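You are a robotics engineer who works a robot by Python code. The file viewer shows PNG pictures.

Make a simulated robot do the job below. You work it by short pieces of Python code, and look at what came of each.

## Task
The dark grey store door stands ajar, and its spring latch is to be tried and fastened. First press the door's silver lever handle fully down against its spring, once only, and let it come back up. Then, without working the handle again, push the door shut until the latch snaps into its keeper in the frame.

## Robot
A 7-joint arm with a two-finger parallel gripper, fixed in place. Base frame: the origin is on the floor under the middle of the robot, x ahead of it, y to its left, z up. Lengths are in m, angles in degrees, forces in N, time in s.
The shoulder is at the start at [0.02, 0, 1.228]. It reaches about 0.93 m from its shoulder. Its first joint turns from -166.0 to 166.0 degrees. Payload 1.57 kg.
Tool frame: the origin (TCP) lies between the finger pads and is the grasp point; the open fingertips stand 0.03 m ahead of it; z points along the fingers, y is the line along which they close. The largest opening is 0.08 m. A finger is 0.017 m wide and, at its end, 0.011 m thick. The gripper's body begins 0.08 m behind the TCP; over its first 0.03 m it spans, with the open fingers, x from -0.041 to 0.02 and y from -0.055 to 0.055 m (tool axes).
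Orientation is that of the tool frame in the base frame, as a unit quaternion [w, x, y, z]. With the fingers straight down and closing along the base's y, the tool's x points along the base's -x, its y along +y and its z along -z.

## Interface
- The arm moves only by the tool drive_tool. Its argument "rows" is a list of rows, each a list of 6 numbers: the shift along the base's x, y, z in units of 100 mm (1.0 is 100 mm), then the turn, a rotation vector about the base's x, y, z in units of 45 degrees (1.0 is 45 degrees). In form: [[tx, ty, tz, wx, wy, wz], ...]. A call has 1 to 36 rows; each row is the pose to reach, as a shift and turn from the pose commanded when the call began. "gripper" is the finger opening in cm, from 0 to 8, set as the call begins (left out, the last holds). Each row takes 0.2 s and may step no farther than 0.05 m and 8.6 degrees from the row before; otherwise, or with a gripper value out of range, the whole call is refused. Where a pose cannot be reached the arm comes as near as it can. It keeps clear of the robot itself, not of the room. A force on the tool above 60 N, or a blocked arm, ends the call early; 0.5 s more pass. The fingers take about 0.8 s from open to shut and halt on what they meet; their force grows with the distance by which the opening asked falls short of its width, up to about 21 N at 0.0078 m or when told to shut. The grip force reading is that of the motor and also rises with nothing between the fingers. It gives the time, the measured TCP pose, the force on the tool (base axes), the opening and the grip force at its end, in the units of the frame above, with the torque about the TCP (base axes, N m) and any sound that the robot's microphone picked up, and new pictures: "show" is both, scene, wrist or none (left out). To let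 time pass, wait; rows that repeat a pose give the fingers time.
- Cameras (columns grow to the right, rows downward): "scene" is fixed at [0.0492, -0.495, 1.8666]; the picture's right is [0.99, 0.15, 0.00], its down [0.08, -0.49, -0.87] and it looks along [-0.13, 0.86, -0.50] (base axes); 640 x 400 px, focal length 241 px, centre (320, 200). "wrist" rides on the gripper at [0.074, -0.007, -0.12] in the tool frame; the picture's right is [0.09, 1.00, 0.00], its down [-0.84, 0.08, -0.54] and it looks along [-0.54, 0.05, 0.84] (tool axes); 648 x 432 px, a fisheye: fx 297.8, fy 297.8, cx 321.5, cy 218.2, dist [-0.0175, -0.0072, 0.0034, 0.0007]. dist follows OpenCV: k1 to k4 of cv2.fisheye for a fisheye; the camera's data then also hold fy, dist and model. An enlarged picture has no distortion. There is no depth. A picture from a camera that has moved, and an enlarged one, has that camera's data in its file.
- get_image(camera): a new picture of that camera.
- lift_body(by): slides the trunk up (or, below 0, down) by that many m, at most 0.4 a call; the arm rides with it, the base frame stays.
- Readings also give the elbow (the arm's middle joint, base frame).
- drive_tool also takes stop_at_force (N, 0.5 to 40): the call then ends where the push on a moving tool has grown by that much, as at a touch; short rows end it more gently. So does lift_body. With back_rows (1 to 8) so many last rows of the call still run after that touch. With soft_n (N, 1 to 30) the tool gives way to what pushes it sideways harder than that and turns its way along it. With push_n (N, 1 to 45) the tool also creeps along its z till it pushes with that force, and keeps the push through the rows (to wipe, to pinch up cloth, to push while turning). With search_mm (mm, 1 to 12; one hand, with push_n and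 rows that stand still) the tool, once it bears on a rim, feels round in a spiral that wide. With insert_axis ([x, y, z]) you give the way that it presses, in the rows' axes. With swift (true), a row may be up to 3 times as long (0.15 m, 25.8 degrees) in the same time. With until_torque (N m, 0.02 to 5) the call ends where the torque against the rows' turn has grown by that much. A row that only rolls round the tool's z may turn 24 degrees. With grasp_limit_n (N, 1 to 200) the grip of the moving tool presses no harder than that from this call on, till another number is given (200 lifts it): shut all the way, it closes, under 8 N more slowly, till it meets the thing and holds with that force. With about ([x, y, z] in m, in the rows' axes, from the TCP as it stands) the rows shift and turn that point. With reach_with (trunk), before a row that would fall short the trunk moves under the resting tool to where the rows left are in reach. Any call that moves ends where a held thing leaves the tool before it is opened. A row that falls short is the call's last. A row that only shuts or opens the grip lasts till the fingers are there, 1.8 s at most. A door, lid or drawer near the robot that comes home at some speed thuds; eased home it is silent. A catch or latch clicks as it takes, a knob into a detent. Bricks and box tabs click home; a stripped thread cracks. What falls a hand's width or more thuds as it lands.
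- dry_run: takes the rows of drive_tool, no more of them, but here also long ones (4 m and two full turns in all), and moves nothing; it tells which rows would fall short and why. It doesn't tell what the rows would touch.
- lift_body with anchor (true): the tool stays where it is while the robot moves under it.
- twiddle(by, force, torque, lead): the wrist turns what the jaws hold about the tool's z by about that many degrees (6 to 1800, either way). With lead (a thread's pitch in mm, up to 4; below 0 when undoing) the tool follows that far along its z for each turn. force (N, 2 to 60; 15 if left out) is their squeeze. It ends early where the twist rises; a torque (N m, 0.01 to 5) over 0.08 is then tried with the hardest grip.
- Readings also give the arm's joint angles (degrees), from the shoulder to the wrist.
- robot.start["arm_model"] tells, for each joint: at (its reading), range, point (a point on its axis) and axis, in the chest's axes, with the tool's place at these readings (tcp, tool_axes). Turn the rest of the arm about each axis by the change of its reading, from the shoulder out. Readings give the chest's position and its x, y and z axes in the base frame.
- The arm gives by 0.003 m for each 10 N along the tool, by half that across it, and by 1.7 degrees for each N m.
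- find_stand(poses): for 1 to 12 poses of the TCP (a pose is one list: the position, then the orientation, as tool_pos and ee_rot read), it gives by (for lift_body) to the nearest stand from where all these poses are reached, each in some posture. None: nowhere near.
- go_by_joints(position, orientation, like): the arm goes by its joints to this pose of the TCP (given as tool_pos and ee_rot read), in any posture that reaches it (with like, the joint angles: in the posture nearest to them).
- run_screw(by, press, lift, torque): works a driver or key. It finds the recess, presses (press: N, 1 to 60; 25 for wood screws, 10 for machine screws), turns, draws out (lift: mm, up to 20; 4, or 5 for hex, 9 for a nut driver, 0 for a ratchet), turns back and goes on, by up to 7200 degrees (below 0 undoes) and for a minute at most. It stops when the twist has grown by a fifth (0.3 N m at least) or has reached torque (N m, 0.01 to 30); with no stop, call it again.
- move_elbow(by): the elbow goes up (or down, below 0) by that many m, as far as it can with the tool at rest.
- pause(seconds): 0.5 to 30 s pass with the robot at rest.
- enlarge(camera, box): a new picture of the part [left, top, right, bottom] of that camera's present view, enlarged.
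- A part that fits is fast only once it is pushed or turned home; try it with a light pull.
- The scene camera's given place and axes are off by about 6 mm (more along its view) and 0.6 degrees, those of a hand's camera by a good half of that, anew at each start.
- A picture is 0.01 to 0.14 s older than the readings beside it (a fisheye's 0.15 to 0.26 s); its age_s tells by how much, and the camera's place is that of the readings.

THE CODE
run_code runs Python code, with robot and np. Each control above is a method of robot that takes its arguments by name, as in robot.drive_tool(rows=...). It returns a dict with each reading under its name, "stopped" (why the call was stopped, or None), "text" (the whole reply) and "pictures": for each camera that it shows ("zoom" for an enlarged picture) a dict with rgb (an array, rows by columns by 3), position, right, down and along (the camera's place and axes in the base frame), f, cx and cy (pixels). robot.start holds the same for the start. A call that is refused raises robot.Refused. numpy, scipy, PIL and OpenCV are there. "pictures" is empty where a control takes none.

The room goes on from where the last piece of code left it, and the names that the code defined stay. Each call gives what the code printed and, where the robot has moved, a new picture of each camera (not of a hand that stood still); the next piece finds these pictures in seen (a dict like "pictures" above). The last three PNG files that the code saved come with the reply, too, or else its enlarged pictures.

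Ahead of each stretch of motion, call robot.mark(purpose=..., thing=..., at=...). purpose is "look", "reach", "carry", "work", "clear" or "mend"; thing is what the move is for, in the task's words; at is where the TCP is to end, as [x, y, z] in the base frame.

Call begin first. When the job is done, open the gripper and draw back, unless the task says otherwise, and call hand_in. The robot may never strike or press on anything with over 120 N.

Request:
begin()

```text
The code runs in /workdir/runs/start0.
t: 0.0
tool_pos: [0.2932, -0.0535, 1.3574]
ee_rot: [0.0, 0.0, 1.0, 0.0]
contact_force: [-0.1, -0.4, 0.0]
ft_torque: [-0.01, 0.01, 0.03]
width: 0.0802
grasp_force: 0.0
joint angles: [-4.6, -16.1, -12.0, 111.8, -3.3, 83.9, -6.6]
elbow: [-0.048, -0.0108, 1.5846]
trunk travel left (down, up): [-0.408, 0.072]
chest position: [0.0002, 0.0003, 1.2291]
chest axes: [[1.0, 0.0, 0.0], [0.0, 1.0, 0.0], [0.0, 0.0, 1.0]]
at 0 s; pictures: scene, wrist
```

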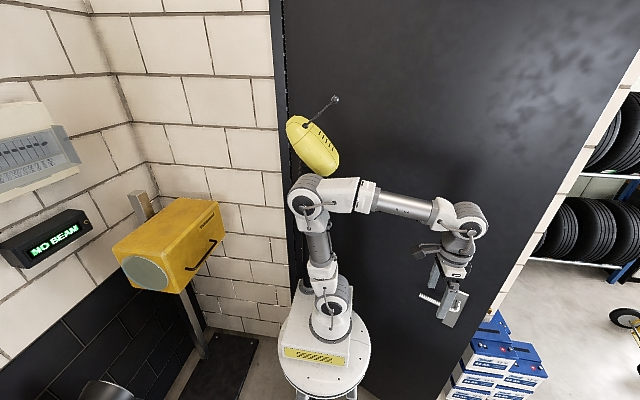

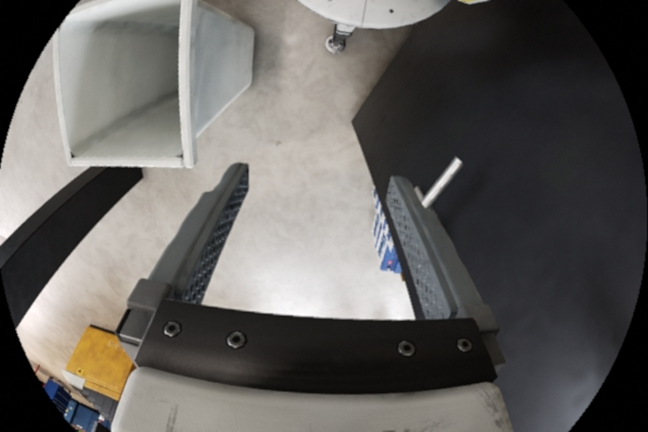

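```python
from PIL import Image
s=robot.start
print({k:v for k,v in s.items() if k not in('pictures','text')})
for c,p in s['pictures'].items():
    print(c,{k:v for k,v in p.items() if k!='rgb'})
z1=robot.enlarge(camera='scene',box=[390,240,550,340])
print(z1['text'])
print({k:v for k,v in z1['pictures']['zoom'].items() if k!='rgb'}, z1['pictures']['zoom']['rgb'].shape)
Image.fromarray(z1['pictures']['zoom']['rgb']).save('a.png')
z2=robot.enlarge(camera='wrist',box=[340,110,520,290])
Image.fromarray(z2['pictures']['zoom']['rgb']).save('b.png')
Image.fromarray(s['pictures']['scene']['rgb']).resize((1600,1000),Image.LANCZOS).save('c.png')
```

```text
{'stopped': None, 't': 0.0, 'tool_pos': [0.2932, -0.0535, 1.3574], 'ee_rot': [0.0, 0.0, 1.0, 0.0], 'contact_force': [-0.1, -0.4, 0.0], 'ft_torque': [-0.01, 0.01, 0.03], 'width': 0.0802, 'grasp_force': 0.0, 'joint angles': [-4.6, -16.1, -12.0, 111.8, -3.3, 83.9, -6.6], 'elbow': [-0.048, -0.0108, 1.5846], 'trunk travel left (down, up)': [-0.408, 0.072], 'chest position': [0.0002, 0.0003, 1.2291], 'chest axes': [[1.0, 0.0, 0.0], [0.0, 1.0, 0.0], [0.0, 0.0, 1.0]], 'arm_model': {'at': [-4.62, -16.07, -12.01, 111.81, -3.32, 83.93, -6.58], 'range': [[-164.0, 164.0], [-84.0, 118.0], [-147.0, 147.0], [2.0, 147.0], [-164.0, 164.0], [-115.0, 115.0], [-172.0, 172.0]], 'point': [[0.02, 0.0, -0.14], [0.02, 0.0, 0.0], [-0.0098, -0.0024, 0.1038], [-0.0467, -0.0125, 0.3552], [0.0641, -0.0273, 0.3777], [0.2925, -0.0537, 0.3532], [0.2925, -0.0537, 0.2832]], 'axis': [[0.0, 0.0, -1.0], [-0.0806, 0.9968, 0.0], [-0.2759, -0.0223, 0.9609], [0.1206, 0.991, 0.0576], [0.9878, -0.114, -0.1056], [0.1147, 0.9934, 0.0], [0.0, 0.0, -1.0]], 'slides': [False, False, False, False, False, False, False], 'tcp': [0.2925, -0.0537, 0.1282], 'tool_axes': [[-1.0, 0.0001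, 0.0], [0.0001, 1.0, 0.0], [0.0, 0.0, -1.0]]}}
scene {'position': array([ 0.0492, -0.495 ,  1.8666]), 'right': array([0.988 , 0.1544, 0.    ]), 'down': array([ 0.0767, -0.4912, -0.8676]), 'along': array([-0.1339,  0.8572, -0.4972]), 'f': 241.4, 'cx': 320.0, 'cy': 200.0, 'age_s': 0.116}
wrist {'position': array([ 0.2197, -0.0611,  1.4773]), 'right': array([-9.230e-02,  9.958e-01, -4.000e-04]), 'down': array([0.8367, 0.0778, 0.5421]), 'along': array([ 0.5398,  0.0497, -0.8404]), 'f': 297.8, 'cx': 321.5, 'cy': 218.2, 'fy': 297.8, 'dist': array([-0.0175, -0.0072,  0.0034,  0.0007]), 'model': 'fisheye', 'age_s': 0.201}
4.00 times; it has an f, cx and cy of its own
{'position': array([ 0.0492, -0.495 ,  1.8666]), 'right': array([0.988 , 0.1544, 0.    ]), 'down': array([ 0.0767, -0.4912, -0.8676]), 'along': array([-0.1339,  0.8572, -0.4972]), 'f': 965.7, 'cx': -280.0, 'cy': -160.0, 'age_s': 0.116} (400, 640, 3)
at 0 s; pictures: a.png, b.png, c.png
```

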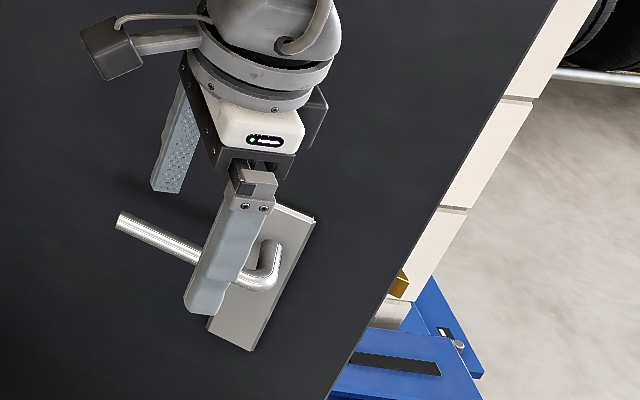

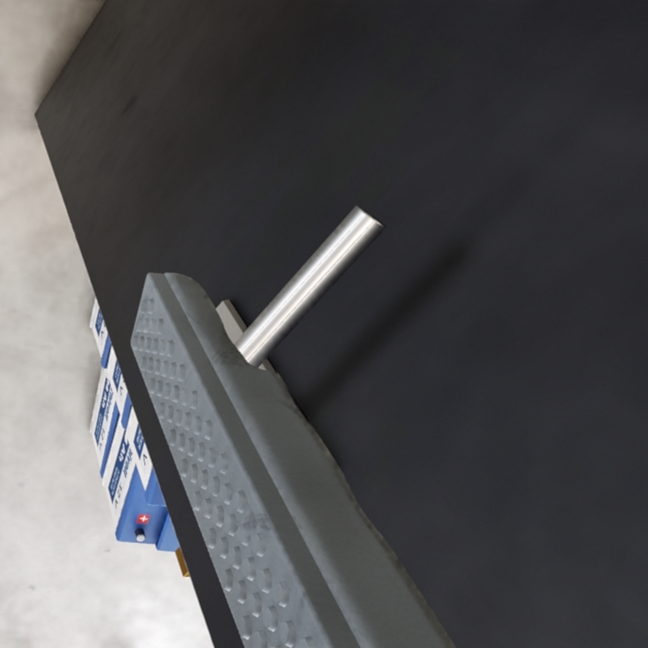

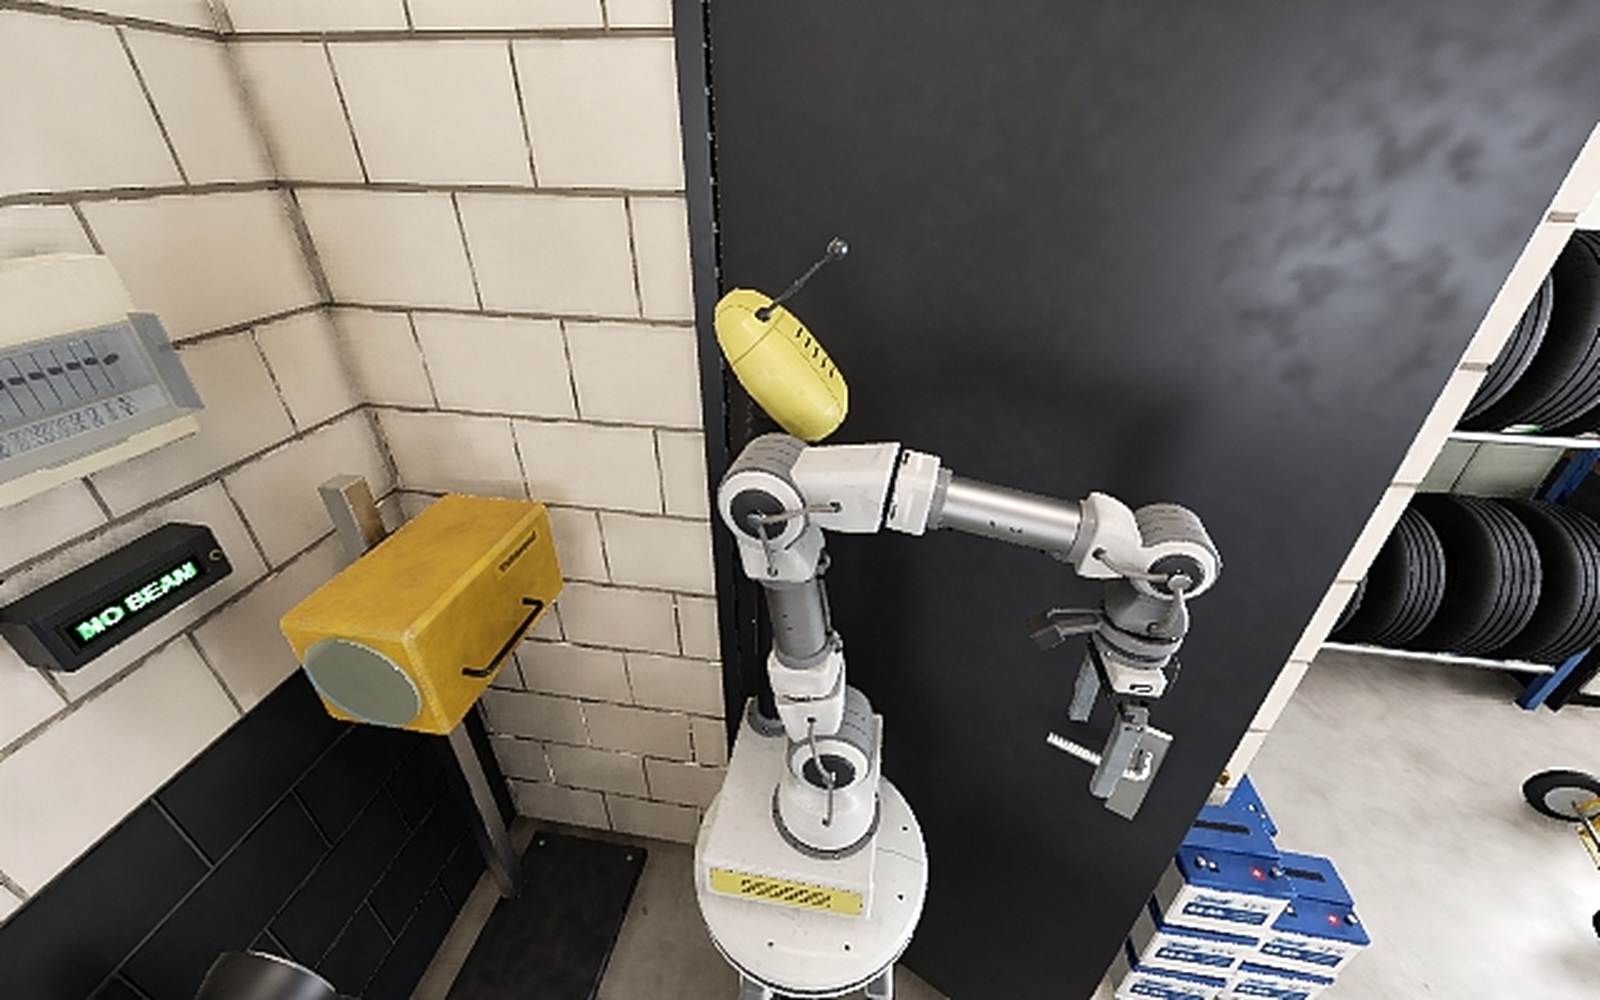

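```python
import cv2
def ray(p,u,v):
    if p.get('model')=='fisheye':
        K=np.array([[p['f'],0,p['cx']],[0,p['fy'],p['cy']],[0,0,1.]])
        x,y=cv2.fisheye.undistortPoints(np.array([[[u,v]]],float),K,np.array(p['dist'],float))[0,0]
    else:
        x=(u-p['cx'])/p['f'];y=(v-p['cy'])/p['f']
    d=x*np.array(p['right'])+y*np.array(p['down'])+np.array(p['along'])
    return np.array(p['position'],float),d/np.linalg.norm(d)
def tri(*rs):
    A=np.zeros((3,3));b=np.zeros(3)
    for o,d in rs:
        M=np.eye(3)-np.outer(d,d);A+=M;b+=M@o
    X=np.linalg.solve(A,b)
    return X,[float(np.linalg.norm(np.cross(X-o,d))) for o,d in rs]
def atz(r,z):
    o,d=r;return o+d*(z-o[2])/d[2]
def proj(p,X):
    d=np.array(X)-p['position'];c=np.array([d@p['right'],d@p['down'],d@p['along']])
    if p.get('model')=='fisheye':
        r=np.hypot(c[0],c[1]);th=np.arctan2(r,c[2]);k=p['dist']
        td=th*(1+k[0]*th**2+k[1]*th**4+k[2]*th**6+k[3]*th**8)
        return np.array([p['cx']+p['f']*td*c[0]/r,p['cy']+p['fy']*td*c[1]/r])
    return np.array([p['cx']+p['f']*c[0]/c[2],p['cy']+p['f']*c[1]/c[2]])
np.set_printoptions(precision=4,suppress=True)
Z1=z1['pictures']['zoom'];Z2=z2['pictures']['zoom'];S0=s['pictures']['scene'];W0=s['pictures']['wrist']
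print({k:v for k,v in Z2.items() if k!='rgb'})
print('tip',tri(ray(Z1,119,220),ray(Z2,370,216)))
print('latch',tri(ray(Z1,400,285),ray(Z2,184,563)))
print('door corner',atz(ray(Z2,36,116),0.01),atz(ray(Z2,100,3),0.01), atz(ray(W0,412,30),0.01))
print('scene bottom',atz(ray(S0,361,386),0.01),atz(ray(S0,379,399),0.01))
print('wall bottom',atz(ray(S0,209,326),0.0),atz(ray(S0,277,338),0.0))
z3=robot.enlarge(camera='scene',box=[440,200,640,400])
Image.fromarray(z3['pictures']['zoom']['rgb']).save('a.png')
z4=robot.enlarge(camera='scene',box=[230,0,390,140])
Image.fromarray(z4['pictures']['zoom']['rgb']).save('b.png')
z5=robot.enlarge(camera='scene',box=[405,270,512,337])
Image.fromarray(z5['pictures']['zoom']['rgb']).save('c.png')
```

```text
{'position': array([ 0.2197, -0.0611,  1.4773]), 'right': array([-0.0923,  0.9958, -0.0004]), 'down': array([0.8367, 0.0778, 0.5421]), 'along': array([ 0.5398,  0.0497, -0.8404]), 'f': 824.1, 'cx': -51.3, 'cy': 392.4, 'age_s': 0.201}
tip (array([0.3141, 0.1173, 1.162 ]), [0.008583402965346635, 0.008583402965346622])
latch (array([0.5255, 0.0947, 1.1522]), [0.0006400094609940841, 0.0006400094609941858])
door corner [0.5777 0.1242 0.01  ] [0.3903 0.2008 0.01  ] [0.056  0.3577 0.01  ]
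scene bottom [0.1973 0.3092 0.01  ] [0.3108 0.2554 0.01  ]
wall bottom [-1.0278  0.546   0.    ] [-0.4508  0.5366  0.    ]
at 0 s; pictures: a.png, b.png, c.png
```

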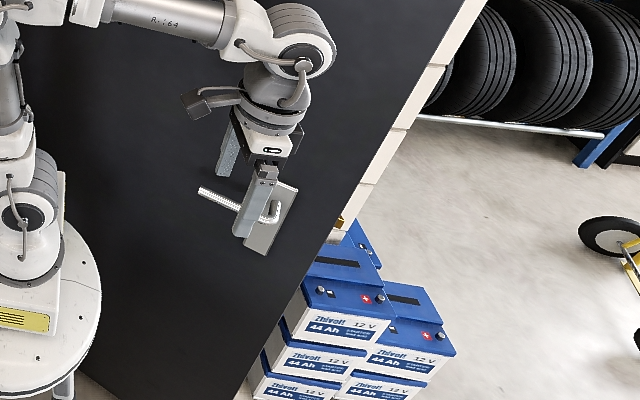

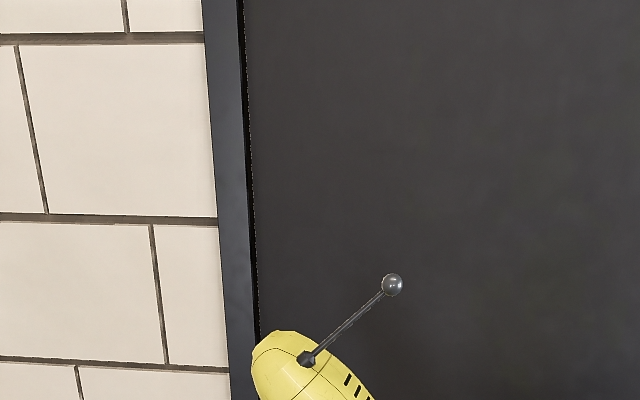

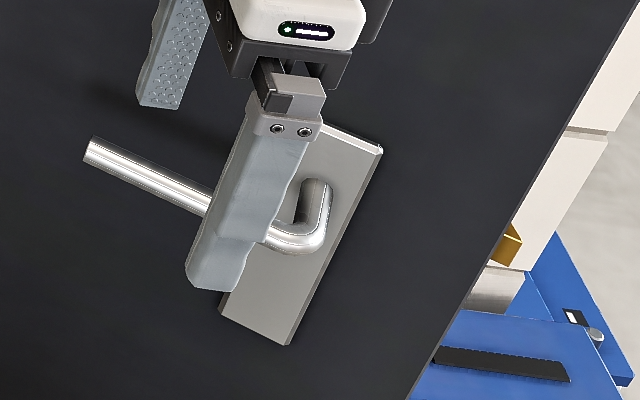

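```python
from scipy.spatial.transform import Rotation as Rot, Slerp
Z5=z5['pictures']['zoom'];Z4=z4['pictures']['zoom'];Z3=z3['pictures']['zoom']
a=np.radians(-24.2);u=np.array([np.cos(a),np.sin(a),0]);n=np.array([-np.sin(a),np.cos(a),0]) # n into door
P0=np.array([0.578,0.124,0])
def onpl(r,off=0):
    o,d=r;return o+d*((P0-off*n-o)@n)/(d@n)
for nm,px in dict(tr=(381,152),br=(285,345),bl=(219,311),root=(315,192)).items():
    print(nm,onpl(ray(Z5,*px),0.008))
for off in(0.04,0.05,0.06,0.07):
    print(off,'tip',onpl(ray(Z5,89,150),off),onpl(ray(Z2,370,216),off),'bend',onpl(ray(Z5,305,243),off), onpl(ray(Z2,250,353),off))
print('edge',onpl(ray(Z5,640,3)),onpl(ray(Z5,408,398)),onpl(ray(Z2,213,646)),onpl(ray(S0,638,50)))
print('hinge',onpl(ray(Z4,244,5)),onpl(ray(Z4,260,330)))
print('latch',onpl(ray(Z5,505,245),-0.015),onpl(ray(Z2,184,563),-0.015))
# finger tips as check
for sy in(-1,1):
    X=np.array([0.2932,-0.0535+sy*0.0455,1.3574-0.03]);print(proj(Z5,X),proj(W0,X))
def quat(R):
    q=Rot.from_matrix(R).as_quat();return [q[3],q[0],q[1],q[2]]
def Rq(q): return Rot.from_quat([q[1],q[2],q[3],q[0]]).as_matrix()
def path(p0,R0,p1,R1,N,via=None):
    rv=Rot.from_matrix(R1@R0.T).as_rotvec();rows=[]
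    for i in range(1,N+1):
        t=i/N;t=0.5*t+0.5*(3*t*t-2*t**3)
        p=(1-t)*p0+t*p1 if via is None else (1-t)**2*p0+2*t*(1-t)*via+t*t*p1
        rows.append(list((p-p0)*10)+list(np.degrees(rv*t)/45))
    return rows
p0=np.array(s['tool_pos']);R0=Rq(s['ee_rot'])
up=np.array([0,0,1.])
for nm,x in(('cam hinge side',-u),('cam up',up)):
  for tilt in(0,15):
    zt=n*np.cos(np.radians(tilt))-up*np.sin(np.radians(tilt))
    xx=x-zt*(x@zt);xx/=np.linalg.norm(xx)
    R1=np.c_[xx,np.cross(zt,xx),zt]
    p1=np.array([0.385,0.15,1.14])-0.06*n
    r=robot.dry_run(rows=path(p0,R0,p1,R1,24))
    print(nm,tilt,r['text'])
```

```text
tr [0.4839 0.1575 1.1434]
br [0.4803 0.1591 0.9493]
bl [0.4426 0.1761 0.9517]
root [0.4637 0.1666 1.0911]
0.04 tip [0.3358 0.189  1.0777] [0.3584 0.1788 1.0539] bend [0.4516 0.1369 1.0799] [0.4471 0.139  1.0545]
0.05 tip [0.3319 0.1798 1.0884] [0.3534 0.1701 1.0693] bend [0.4462 0.1284 1.0905] [0.4388 0.1317 1.0699]
0.06 tip [0.3281 0.1705 1.099 ] [0.3484 0.1614 1.0846] bend [0.4408 0.1199 1.1011] [0.4306 0.1245 1.0852]
0.07 tip [0.3242 0.1613 1.1096] [0.3433 0.1527 1.1   ] bend [0.4353 0.1114 1.1117] [0.4224 0.1172 1.1005]
edge [0.5563 0.1338 1.3025] [0.5498 0.1367 0.9447] [0.5797 0.1232 1.1613] [0.5625 0.131  1.8858]
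hinge [-0.2255  0.4851  2.0371] [-0.2308  0.4875  1.6782]
latch [0.5651 0.1463 1.0896] [0.5976 0.1316 1.0764]
[250.8048 314.2193] [243.1423 178.1761]
[191.2925 128.0672] [400.8823 191.3129]
cam hinge side 0 every row is in reach
cam hinge side 15 every row is in reach
cam up 0 every row is in reach
cam up 15 every row is in reach
at 0 s; pictures: scene, wrist
```

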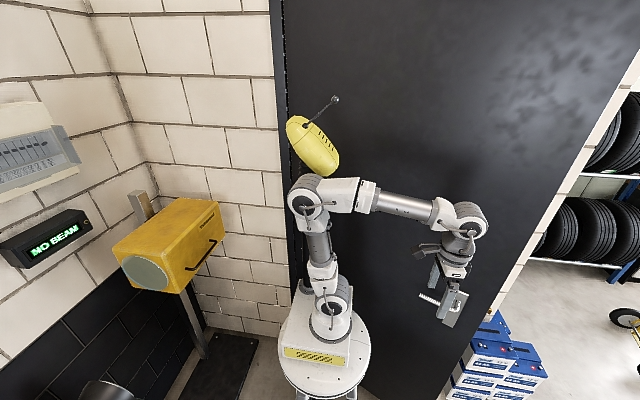

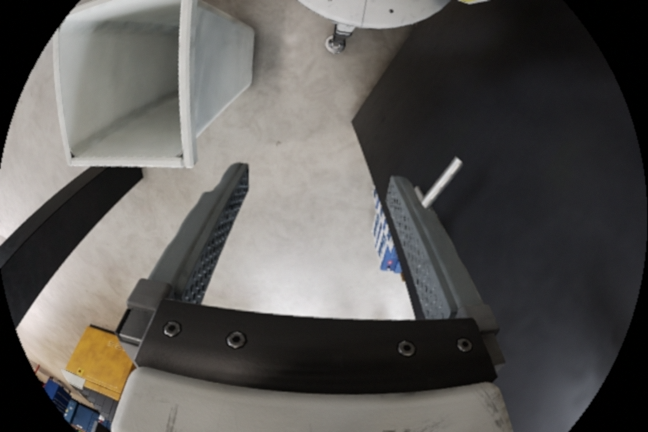

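```python
b=atz(ray(W0,252,85),0);print('bin foot',b)
for z in(0.6,0.7,0.8,0.9,1.0):print(z,atz(ray(W0,196,166),z),atz(ray(W0,68,165),z),atz(ray(W0,195,0),z),atz(ray(W0,197,136),z))
print('post',atz(ray(W0,142,178),0))
def toolR(yaw,tilt):
    y=np.radians(yaw);t=np.radians(tilt)
    h=np.array([np.sin(y),np.cos(y),0]);zt=h*np.cos(t)-up*np.sin(t)
    xx=np.array([-np.cos(y),np.sin(y),0])
    return np.c_[xx,np.cross(zt,xx),zt]
for yaw in(24,18,14):
    R1=toolR(yaw,8);p1=np.array([0.370,0.154,1.145])-0.05*n
    w=p1-0.225*R1[:,2]
    print(yaw,p1,w,np.linalg.norm(w-[0.02,0,1.229]),robot.dry_run(rows=path(p0,R0,p1,R1,18)))
z6=robot.enlarge(camera='wrist',box=[40,0,300,200])
```

```text
bin foot [ 0.4218 -0.3873  0.    ]
0.6 [ 0.6136 -0.4505  0.6   ] [ 0.6156 -1.1028  0.6   ] [ 0.063  -0.4467  0.6   ] [ 0.5064 -0.4379  0.6   ]
0.7 [ 0.5687 -0.4061  0.7   ] [ 0.5705 -0.9841  0.7   ] [ 0.0809 -0.4027  0.7   ] [ 0.4737 -0.395   0.7   ]
0.8 [ 0.5238 -0.3618  0.8   ] [ 0.5254 -0.8653  0.8   ] [ 0.0987 -0.3588  0.8   ] [ 0.441 -0.352  0.8  ]
0.9 [ 0.4789 -0.3174  0.9   ] [ 0.4802 -0.7466  0.9   ] [ 0.1166 -0.3148  0.9   ] [ 0.4084 -0.3091  0.9   ]
1.0 [ 0.434 -0.273  1.   ] [ 0.4351 -0.6278  1.    ] [ 0.1345 -0.2709  1.    ] [ 0.3757 -0.2661  1.    ]
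post [ 0.9754 -1.1147  0.    ]
24 [0.3495 0.1084 1.145 ] [ 0.2589 -0.0952  1.1763] 0.26247481495980024 {'stopped': None, 'text': 'would fall short: row 16, 17, 18 (row 16: joint 4 at its end (1 is at the shoulder); short by 0.007 m and 2.0 degrees; the last pose is in reach with the trunk moved by 0.05 m; with reach_with the robot looks for a place from which the rows are in reach)', 'would fall short': 'row 16, 17, 18 (row 16: joint 4 at its end (1 is at the shoulder); short by 0.007 m and 2.0 degrees; the last pose is in reach with the trunk moved by 0.05 m; with reach_with the robot looks for a place from which the rows are in reach)', 'pictures': {}}
18 [0.3495 0.1084 1.145 ] [ 0.2807 -0.1035  1.1763] 0.2853588716924472 {'stopped': None, 'text': 'every row is in reach', 'every row is in reach': '', 'pictures': {}}
14 [0.3495 0.1084 1.145 ] [ 0.2956 -0.1078  1.1763] 0.30058643390943757 {'stopped': None, 'text': 'every row is in reach', 'every row is in reach': '', 'pictures': {}}
at 0 s; pictures: scene, wrist, 015_zoom.png
```

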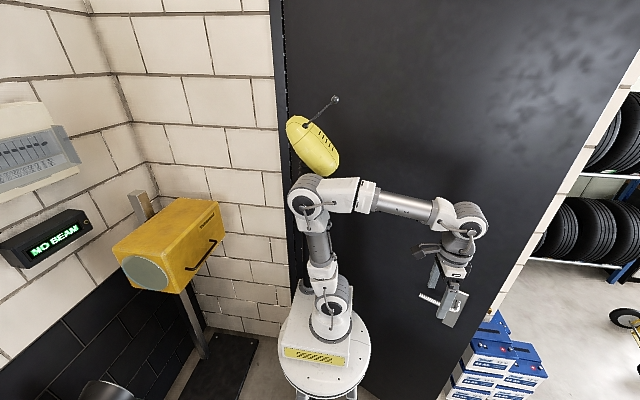

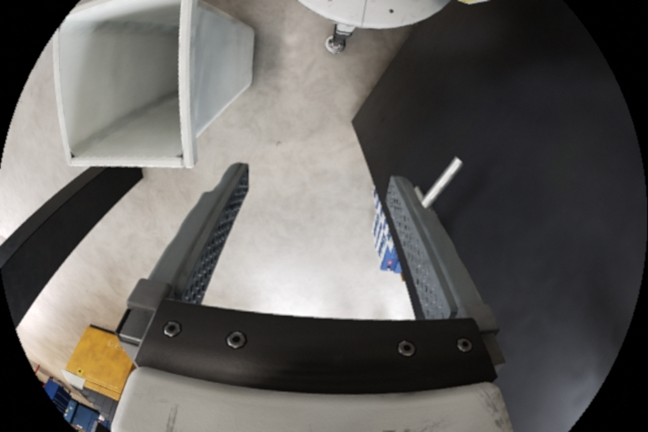

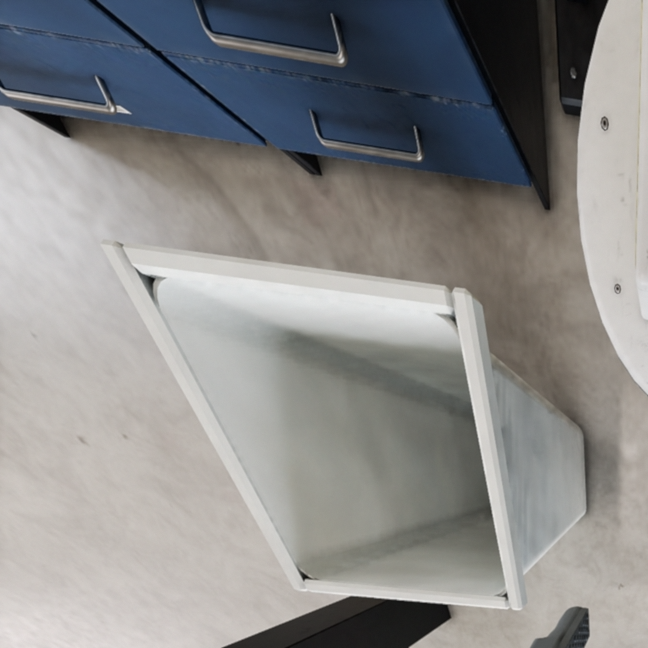

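```python
R1=toolR(16,8);p1=np.array([0.370,0.154,1.145])-0.04*n
robot.mark(purpose='reach',thing="the door's silver lever handle",at=[float(v) for v in p1])
r=robot.drive_tool(rows=path(p0,R0,p1,R1,16),gripper=0,show='both')
print(r['text'])
pc=p1.copy();Rc=R1.copy()
W1=robot.get_image(camera='wrist')['pictures']['wrist']
Image.fromarray(W1['rgb']).resize((1296,864),Image.LANCZOS).save('a.png')
z7=robot.enlarge(camera='scene',box=[390,260,520,360]);Z7=z7['pictures']['zoom']
Image.fromarray(Z7['rgb']).save('b.png')
```

```text
t: 3.6
tool_pos: [0.3522, 0.1149, 1.1437]
ee_rot: [0.092, 0.107, 0.748, 0.649]
contact_force: [-0.2, 0.0, 1.0]
ft_torque: [0.03, -0.01, 0.02]
width: 0.0
grasp_force: 14.6
joint angles: [1.8, 34.8, -19.3, 142.1, 88.6, 92.9, -85.7]
elbow: [0.2523, -0.0205, 1.5038]
joints allow a turn about the tool's z of: [250.0, -80.0]
trunk travel left (down, up): [-0.408, 0.072]
chest position: [0.0003, 0.0002, 1.2291]
chest axes: [[1.0, 0.0, -0.0002], [0.0, 1.0, 0.0001], [0.0002, -0.0001, 1.0]]
at 4 s; pictures: scene, wrist, a.png, b.png
```

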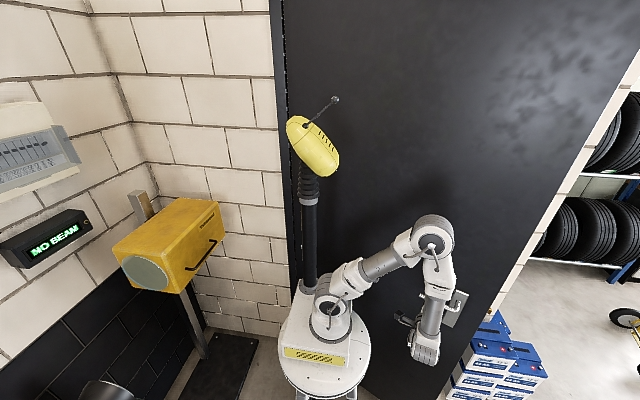

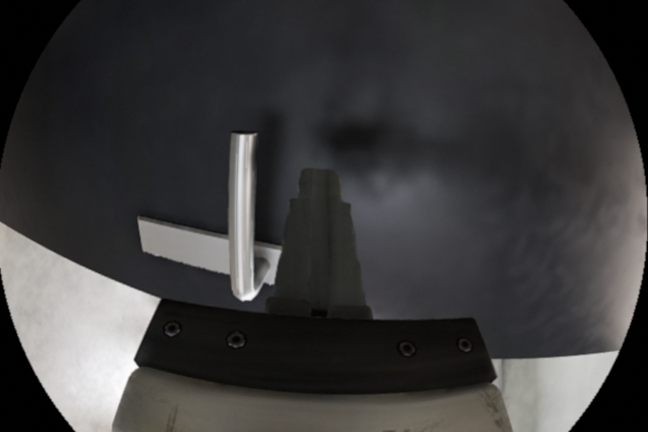

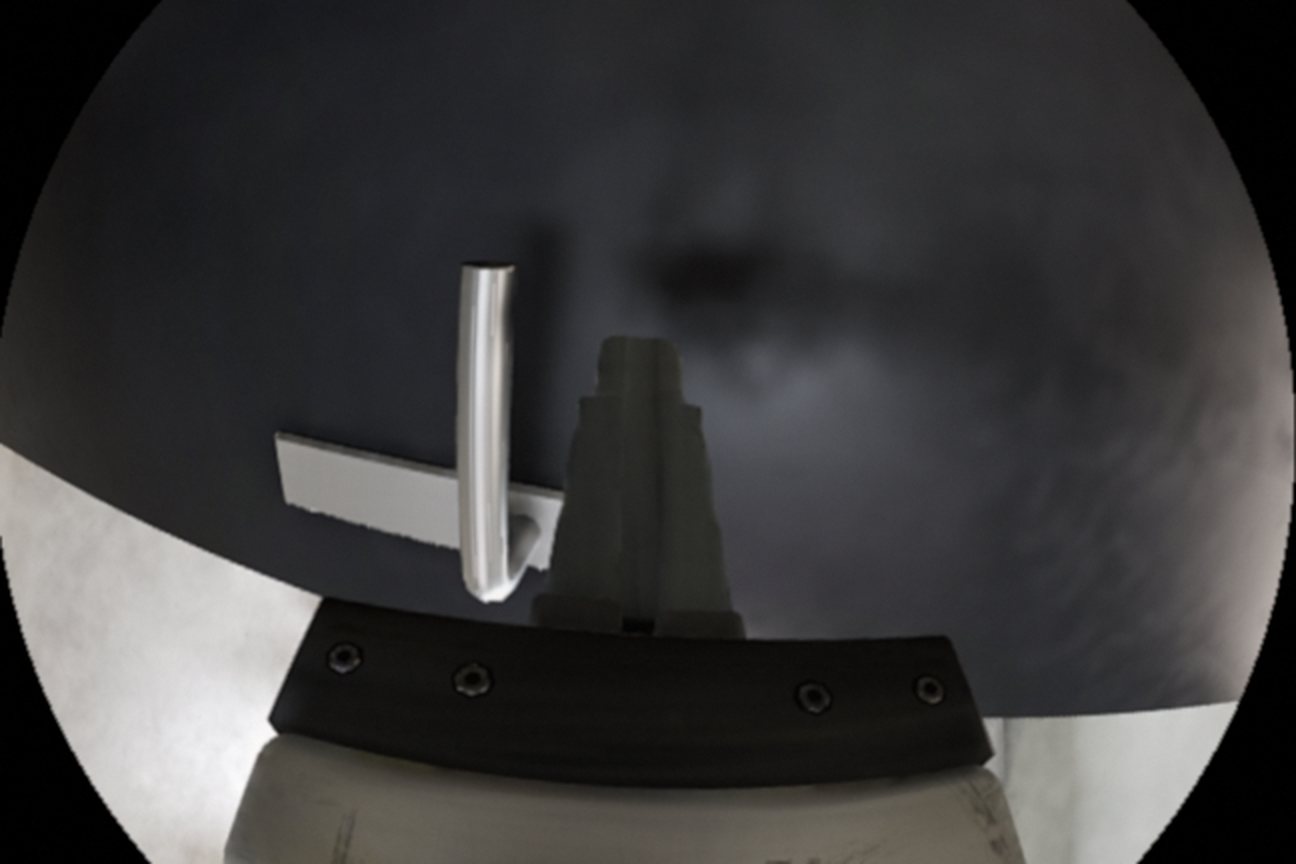

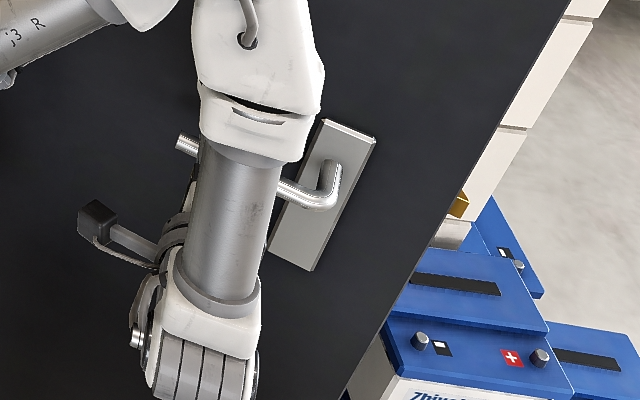

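```python
z8=robot.enlarge(camera='wrist',box=[120,110,330,320]);Z8=z8['pictures']['zoom']
Image.fromarray(Z8['rgb']).save('a.png')
print({k:v for k,v in Z8.items() if k!='rgb'})
print('tip w/w',tri(ray(Z2,370,216),ray(W1,244,132.5)))
print('tip s/w',tri(ray(Z5,89,150),ray(W1,244,132.5)))
print('plate bl w/w',tri(ray(Z2,224,299),ray(W1,137.5,217.5)),'s/w',tri(ray(Z5,219,311),ray(W1,137.5,217.5)))
print('plate br s/w',tri(ray(Z5,285,345),ray(W1,142.5,251)))
print('root s/w',tri(ray(Z5,315,192),ray(W1,261,265)))
print('bend s/w',tri(ray(Z5,305,240),ray(W1,244,292)))
```

```text
{'position': array([0.2494, 0.0208, 1.1546]), 'right': array([-0.0508,  0.1601,  0.9858]), 'down': array([ 0.6566, -0.7383,  0.1537]), 'along': array([ 0.7524,  0.6552, -0.0676]), 'f': 719.8, 'cx': 625.2, 'cy': 334.9, 'age_s': 0.22}
tip w/w (array([0.3453, 0.1593, 1.0902]), [0.0016321831079015843, 0.0016321831079014922])
tip s/w (array([0.3367, 0.167 , 1.0929]), [0.010230888532883647, 0.01023088853288371])
plate bl w/w (array([0.4621, 0.1626, 0.9461]), [0.00396499578556972, 0.003964995785569784]) s/w (array([0.4282, 0.1478, 0.9817]), [0.005057141055663764, 0.0050571410556638375])
plate br s/w (array([0.4669, 0.1361, 0.9744]), [0.004215873655392015, 0.004215873655391986])
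root s/w (array([0.4605, 0.151 , 1.0978]), [0.008060790796501153, 0.008060790796500883])
bend s/w (array([0.4424, 0.1146, 1.0976]), [0.008168801269843741, 0.008168801269843722])
at 4 s; pictures: a.png
```

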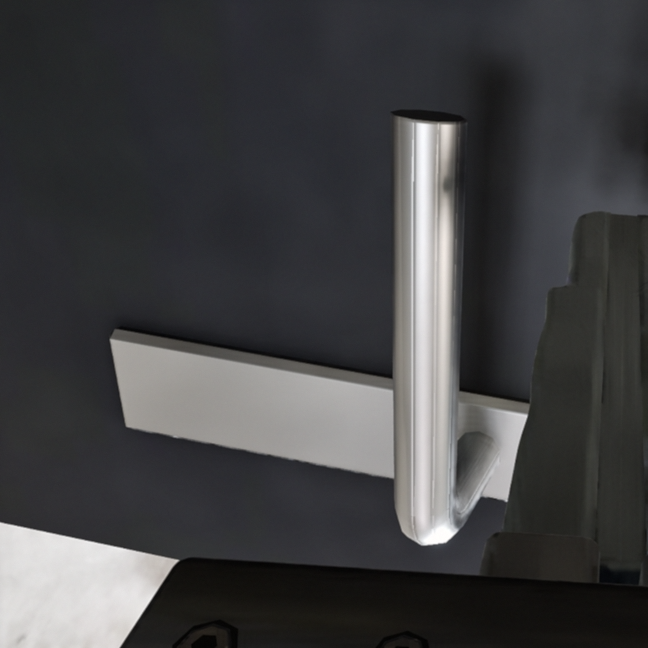

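```python
T,e=tri(ray(Z2,370,216),ray(Z8,429,116));print(T,e)
dep=(T-Z8['position'])@Z8['along'];print('diam',np.arccos(ray(Z8,392,116)[1]@ray(Z8,467,122)[1])*np.linalg.norm(T-Z8['position']))
def loc(X): return np.array([(X-T)@u,(X-T)@n,X[2]])
print('door plane n',(P0-T)@n,'edge u',(P0-T)@u)
for nm,rr in dict(root=ray(Z8,477,452),bend=ray(Z8,427,505),mid=ray(Z8,427,350),z2=ray(Z2,250,353)).items():
    X=atz(rr,T[2]);print(nm,X,loc(X))
def onn(r,v):
    o,d=r;return o+d*((T+v*n-o)@n)/(d@n)
for v in(0.04,0.05,0.06):
    print(v,'root',loc(onn(ray(Z8,477,452),v)),'bl',loc(onn(ray(Z8,111,339),v)),loc(onn(ray(Z2,216,308),v)),'br',loc(onn(ray(Z8,126,427),v)),'edge',loc(onn(ray(Z8,90,542),v+.008)),loc(onn(ray(Z2,160,490),v+.008)))
print('bend outer',loc(onn(ray(Z8,430,545),0)))
```

```text
[0.3451 0.159  1.0907] [0.001673401820400935, 0.001673401820400801]
diam 0.016747376121172112
door plane n 0.0635750565929015 edge u 0.22681273950524194
root [0.4756 0.1514 1.0907] [0.1221 0.0466 1.0907]
bend [0.4438 0.1129 1.0907] [ 0.1089 -0.0016  1.0907]
mid [0.3978 0.1341 1.0907] [ 0.0583 -0.0011  1.0907]
z2 [0.4276 0.1218 1.0907] [ 0.0905 -0.      1.0907]
0.04 root [0.1174 0.04   1.0927] bl [0.0961 0.04   0.9603] [0.1128 0.04   0.9605] br [0.1327 0.04   0.9589] edge [0.2022 0.048  0.9231] [0.2167 0.048  1.0449]
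0.05 root [0.1246 0.05   1.0897] bl [0.1023 0.05   0.9508] [0.1175 0.05   0.9428] br [0.1407 0.05   0.9494] edge [0.2131 0.058  0.9122] [0.2247 0.058  1.0305]
0.06 root [0.1318 0.06   1.0867] bl [0.1085 0.06   0.9413] [0.1222 0.06   0.9252] br [0.1486 0.06   0.9399] edge [0.224  0.068  0.9013] [0.2328 0.068  1.0161]
bend outer [ 0.1253 -0.      1.091 ]
at 4 s; pictures: none, as the robot has not moved
```

```python
SP=T+0.122*u
zt=Rc[:,2]
C=T+0.020*u+up*(0.0085+0.011)-0.009*zt
def arc(th,C=C,R=R1):
    Q=Rot.from_rotvec(-n*np.radians(th)).as_matrix()
    return SP+Q@(C-SP),Q@R
def rows_of(poses,p,R):
    return [list((P-p)*10)+list(np.degrees(Rot.from_matrix(Q@R.T).as_rotvec())/45) for P,Q in poses]
print(C,robot.dry_run(rows=rows_of([(C+0.008*up,R1)]+[arc(t) for t in range(0,61,5)],pc,Rc))['text'])
p2=C+0.007*up
via=np.array([p2[0],p2[1],pc[2]-0.005])
robot.mark(purpose='reach',thing="the door's silver lever handle",at=[float(v) for v in p2])
r=robot.drive_tool(rows=path(pc,Rc,p2,Rc,5,via))
print(p2,r['text']);pc=p2.copy()
z9=robot.enlarge(camera='wrist',box=[200,100,420,320]);Z9=z9['pictures']['zoom']
```

```text
[0.3608 0.1422 1.1115] every row is in reach
[0.3608 0.1422 1.1185] t: 5.1
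tool_pos: [0.3605, 0.1416, 1.1176]
ee_rot: [0.092, 0.106, 0.748, 0.649]
contact_force: [1.4, -0.1, 0.7]
ft_torque: [-0.02, -0.01, 0.01]
width: 0.0
grasp_force: 14.1
joint angles: [-1.4, 40.0, -16.7, 141.1, 94.5, 92.5, -89.0]
elbow: [0.2765, -0.0018, 1.4837]
joints allow a turn about the tool's z of: [260.0, -80.0]
trunk travel left (down, up): [-0.408, 0.072]
chest position: [0.0002, 0.0003, 1.2289]
chest axes: [[1.0, 0.0, 0.0], [0.0, 1.0, 0.0], [0.0, 0.0, 1.0]]
at 5 s; pictures: scene, wrist, 024_zoom.png
```

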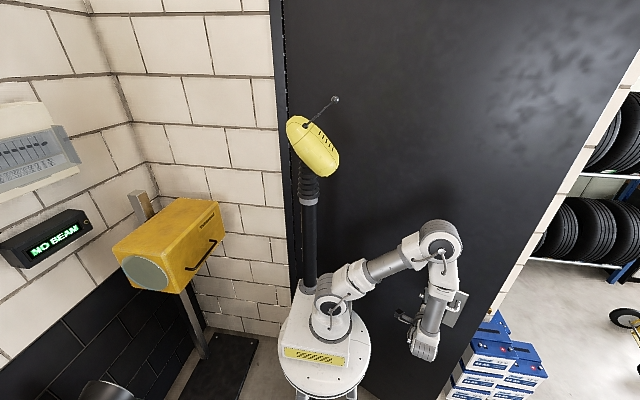

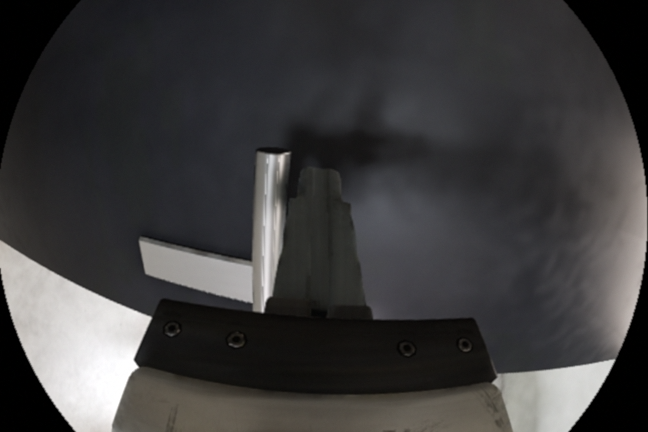

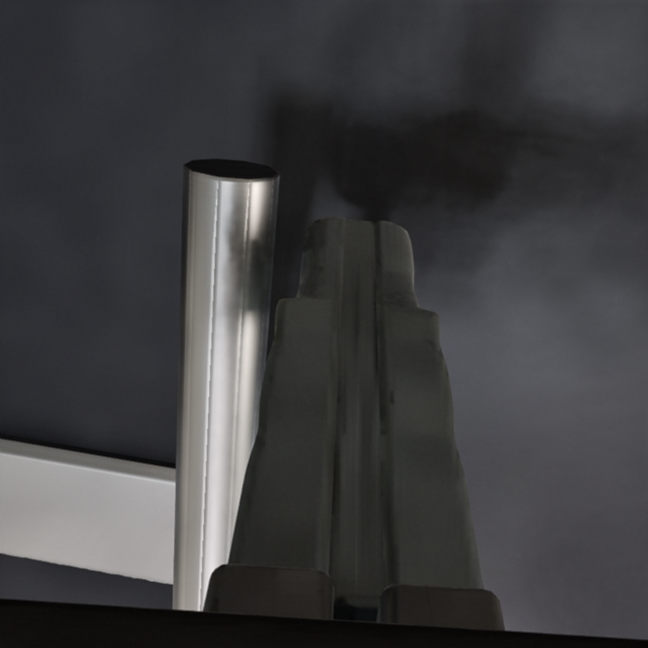

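```python
T2,e=tri(ray(Z2,370,216),ray(Z8,429,116),ray(Z9,232,169));print(T2,e,tri(ray(Z8,429,116),ray(Z9,232,169)))
assert np.linalg.norm(T2-T)<0.005
robot.mark(purpose='work',thing="the door's silver lever handle",at=[float(v) for v in arc(40)[0]])
poses=[(C+0.003*up,R1)]+[arc(t) for t in np.arange(0,22.6,2.5)]
r=robot.drive_tool(rows=rows_of(poses,pc,Rc),stop_at_force=32)
print(poses[-1][0],r['text'])
if not r['stopped']: pc,Rc=poses[-1]
za=robot.enlarge(camera='wrist',box=[120,80,420,380]);Za=za['pictures']['zoom']
zb=robot.enlarge(camera='scene',box=[390,260,520,360]);Zb=zb['pictures']['zoom']
```

```text
[0.3444 0.16   1.0905] [0.002812349063517351, 0.0005674038437258688, 0.0022696023566059717] (array([0.3474, 0.1666, 1.0883]), [0.0007587309133494009, 0.0007587309133494368])
[0.3606 0.1423 1.0714] t: 7.7
tool_pos: [0.3581, 0.142, 1.073]
ee_rot: [0.233, -0.019, 0.767, 0.598]
contact_force: [-1.2, 1.3, 6.2]
ft_torque: [0.12, 0.0, 0.0]
width: 0.0
grasp_force: 14.1
joint angles: [-1.5, 47.3, -15.5, 141.6, 100.2, 92.3, -118.2]
elbow: [0.3061, -0.0047, 1.4485]
joints allow a turn about the tool's z of: [290.0, -60.0]
trunk travel left (down, up): [-0.408, 0.072]
chest position: [-0.0002, 0.0003, 1.229]
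chest axes: [[1.0, 0.0, 0.0004], [0.0, 1.0, 0.0], [-0.0004, 0.0, 1.0]]
at 8 s; pictures: scene, wrist, 027_zoom.png, 028_zoom.png
```

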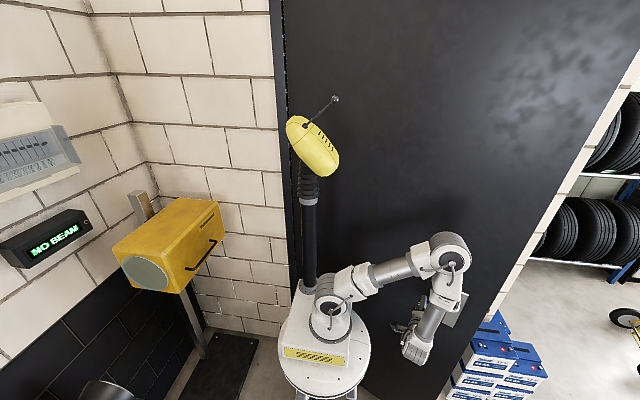

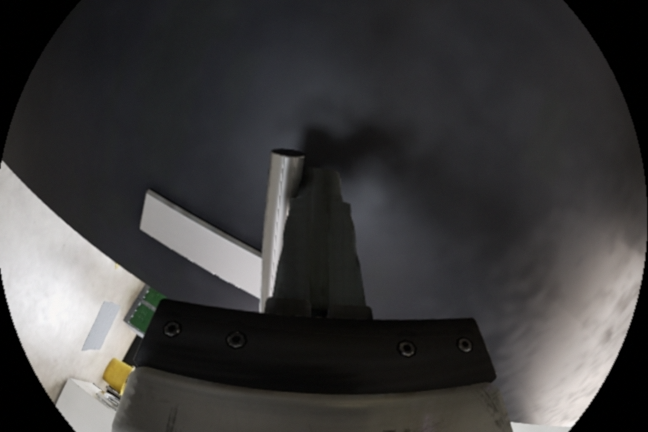

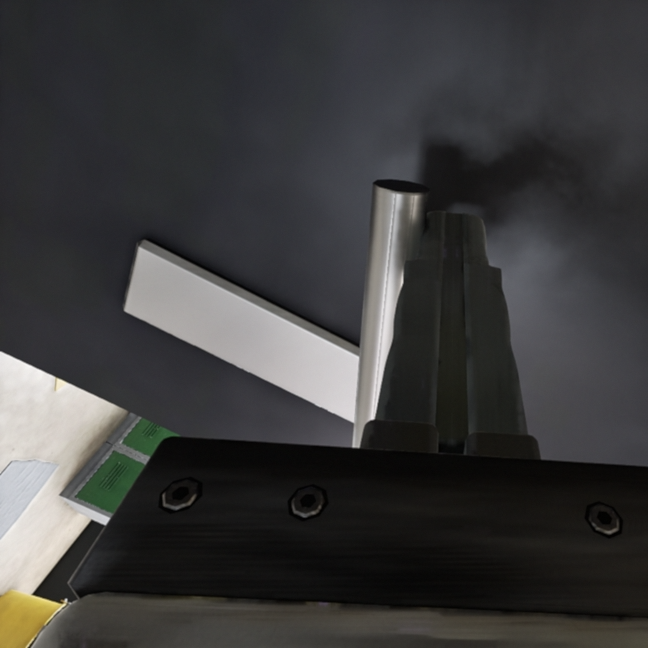

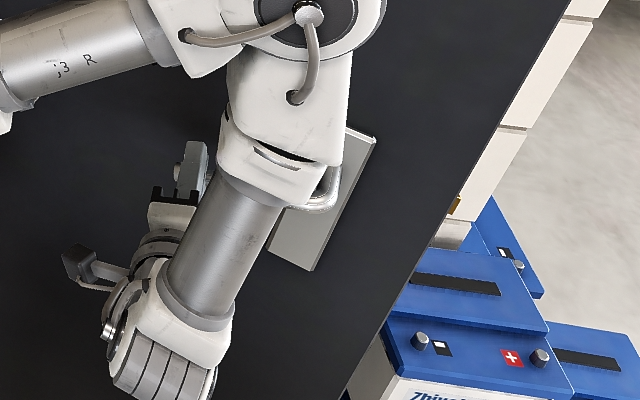

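```python
ths=np.arange(23.75,62,1.25)
poses=[arc(t) for t in ths]
r=robot.drive_tool(rows=rows_of(poses,pc,Rc),stop_at_force=10)
print(r['text'])
def ang(P):
    a=C-SP;b=np.array(P)-SP
    return np.degrees(np.arctan2(a[2],-a@u)-np.arctan2(b[2],-b@u))
print(ang(r['tool_pos']))
zc=robot.enlarge(camera='wrist',box=[120,80,420,380]);Zc=zc['pictures']['zoom']
zd=robot.enlarge(camera='scene',box=[390,260,520,360]);Zd=zd['pictures']['zoom']
```

```text
t: 12.3
tool_pos: [0.3692, 0.1395, 1.0394]
ee_rot: [0.362, -0.151, 0.754, 0.526]
contact_force: [-4.6, 2.0, 8.1]
ft_torque: [0.17, -0.01, 0.02]
width: 0.0
grasp_force: 14.4
joint angles: [-2.5, 54.3, -15.4, 139.2, 105.6, 94.8, -144.3]
elbow: [0.3346, 0.0057, 1.4092]
joints allow a turn about the tool's z of: [320.0, -30.0]
trunk travel left (down, up): [-0.409, 0.071]
chest position: [-0.0008, -0.0006, 1.2283]
chest axes: [[1.0, 0.0, 0.0007], [0.0, 1.0, 0.0], [-0.0007, 0.0, 1.0]]
heard: thud
stopped in row 21: the force on the tool changed by as much as was asked; the commanded pose now lies on the row's line, as far along as the tool got
40.808385367506766
at 12 s; pictures: scene, wrist, 031_zoom.png, 032_zoom.png
```

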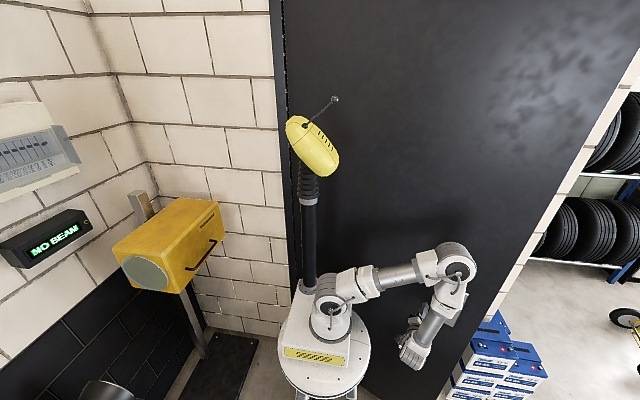

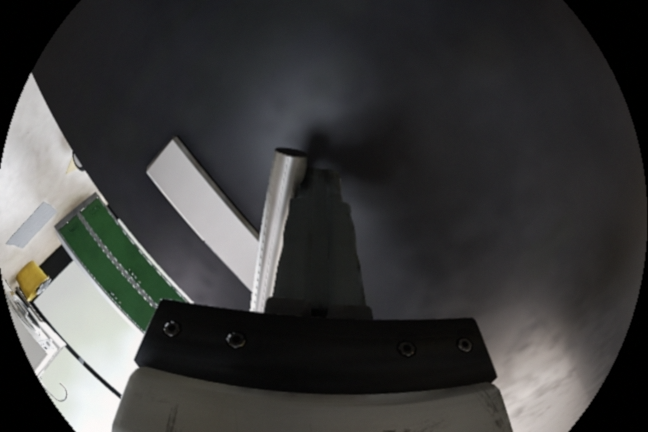

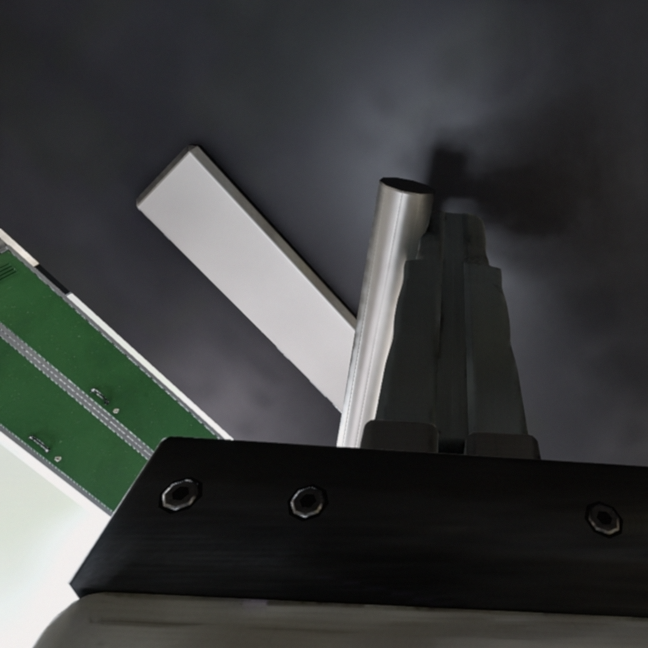

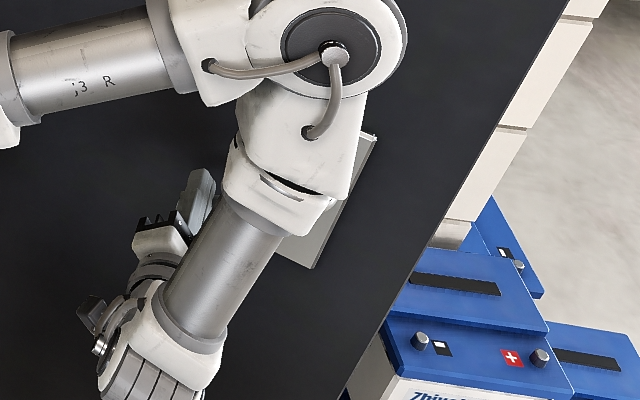

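```python
pm=np.array(r['tool_pos']);Rm=Rq(r['ee_rot'])
print('tool roll',np.degrees(Rot.from_matrix(Rm@R1.T).as_rotvec())@np.c_[u,n,up])
for nm,rr in(('rest',ray(Z9,232,169)),('mid',ray(Za,402,187)),('end',ray(Zc,407,186))):
    for v in(0,0.004,0.008):
        X=onn(rr,v);b=X-SP;print(nm,v,loc(X),np.hypot(b@u,b[2]),np.degrees(np.arctan2(-b[2],-b@u)))
ze=robot.enlarge(camera='scene',box=[440,280,547,347]);Ze=ze['pictures']['zoom']
# hinge and wall
print('wall foot',[atz(ray(S0,*q),0) for q in((209,326),(277,338))])
print('hinge',onn(ray(Z4,244,5),0.058),onn(ray(Z4,260,330),0.058))
for y in(0.48,0.5,0.54):
    for rr in(ray(Z4,260,330),ray(S0,640,75),ray(S0,524,266)):
        o,d=rr;print(y,o+d*(y-o[1])/d[1])
```

```text
tool roll [  1.1825 -45.2797   0.5759]
rest 0 [-0.0035 -0.      1.0909] 0.12552293941001866 -0.050703387709869846
rest 0.004 [-0.0026  0.004   1.0898] 0.12460910872969701 0.4491655544615801
rest 0.008 [-0.0017  0.008   1.0887] 0.12370490230529309 0.9563810434234447
mid 0 [ 0.0053 -0.      1.0464] 0.12485602832180602 20.78114515605324
mid 0.004 [0.0065 0.004  1.046 ] 0.1238960396885029 21.159469687261723
mid 0.008 [0.0076 0.008  1.0456] 0.12294153711015876 21.543685716014103
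end 0 [0.0259 0.     1.0097] 0.12568487942682707 40.14709198129807
end 0.004 [0.0271 0.004  1.0098] 0.12473370419862718 40.44923913642761
end 0.008 [0.0282 0.008  1.0099] 0.12378605099247558 40.75602115183673
wall foot [array([-1.0278,  0.546 ,  0.    ]), array([-0.4508,  0.5366,  0.    ])]
hinge [-0.2235  0.4781  2.0359] [-0.2288  0.4805  1.6795]
0.48 [-0.2287  0.48    1.6796]
0.48 [0.8908 0.48   1.8311]
0.48 [0.8741 0.48   1.0275]
0.5 [-0.2344  0.5     1.6758]
0.5 [0.908  0.5    1.8304]
0.5 [0.891  0.5    1.0103]
0.54 [-0.2458  0.54    1.6681]
0.54 [0.9425 0.54   1.8289]
0.54 [0.9249 0.54   0.9759]
at 12 s; pictures: 034_zoom.png
```

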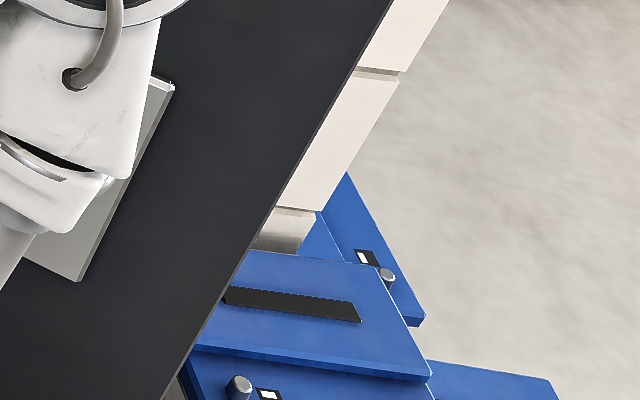

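```python
a0=ang(pm);dP=pm-arc(a0)[0];dR=Rot.from_matrix(Rm@arc(a0)[1].T).as_rotvec()
poses=[]
N=11
for i in range(1,N+1):
    f=1-i/N;P,Q=arc(a0*f);poses.append((P+dP*f,Rot.from_rotvec(dR*f).as_matrix()@Q))
poses+=[(C+up*h,R1) for h in(0.008,0.02,0.034)]
robot.mark(purpose='clear',thing="the door's silver lever handle",at=[float(v) for v in poses[-1][0]])
r=robot.drive_tool(rows=rows_of(poses,pm,Rm))
print(poses[-1][0],r['text'])
pc=np.array(r['tool_pos']);Rc=Rq(r['ee_rot'])
zf=robot.enlarge(camera='wrist',box=[100,80,400,380]);Zf=zf['pictures']['zoom']
zg=robot.enlarge(camera='scene',box=[390,260,520,360]);Zg=zg['pictures']['zoom']
```

```text
[0.3608 0.1422 1.1455] t: 15.6
tool_pos: [0.3632, 0.1422, 1.1424]
ee_rot: [0.089, 0.106, 0.752, 0.645]
contact_force: [0.1, -0.2, 0.9]
ft_torque: [0.0, 0.03, 0.01]
width: 0.0
grasp_force: 14.7
joint angles: [-1.8, 34.2, -17.4, 141.5, 93.2, 90.5, -83.9]
elbow: [0.2511, -0.0042, 1.5077]
joints allow a turn about the tool's z of: [250.0, -80.0]
trunk travel left (down, up): [-0.409, 0.071]
chest position: [0.0, 0.0009, 1.2277]
chest axes: [[1.0, 0.0, -0.0001], [0.0, 1.0, 0.0], [0.0001, 0.0, 1.0]]
at 16 s; pictures: scene, wrist, 036_zoom.png, 037_zoom.png
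```

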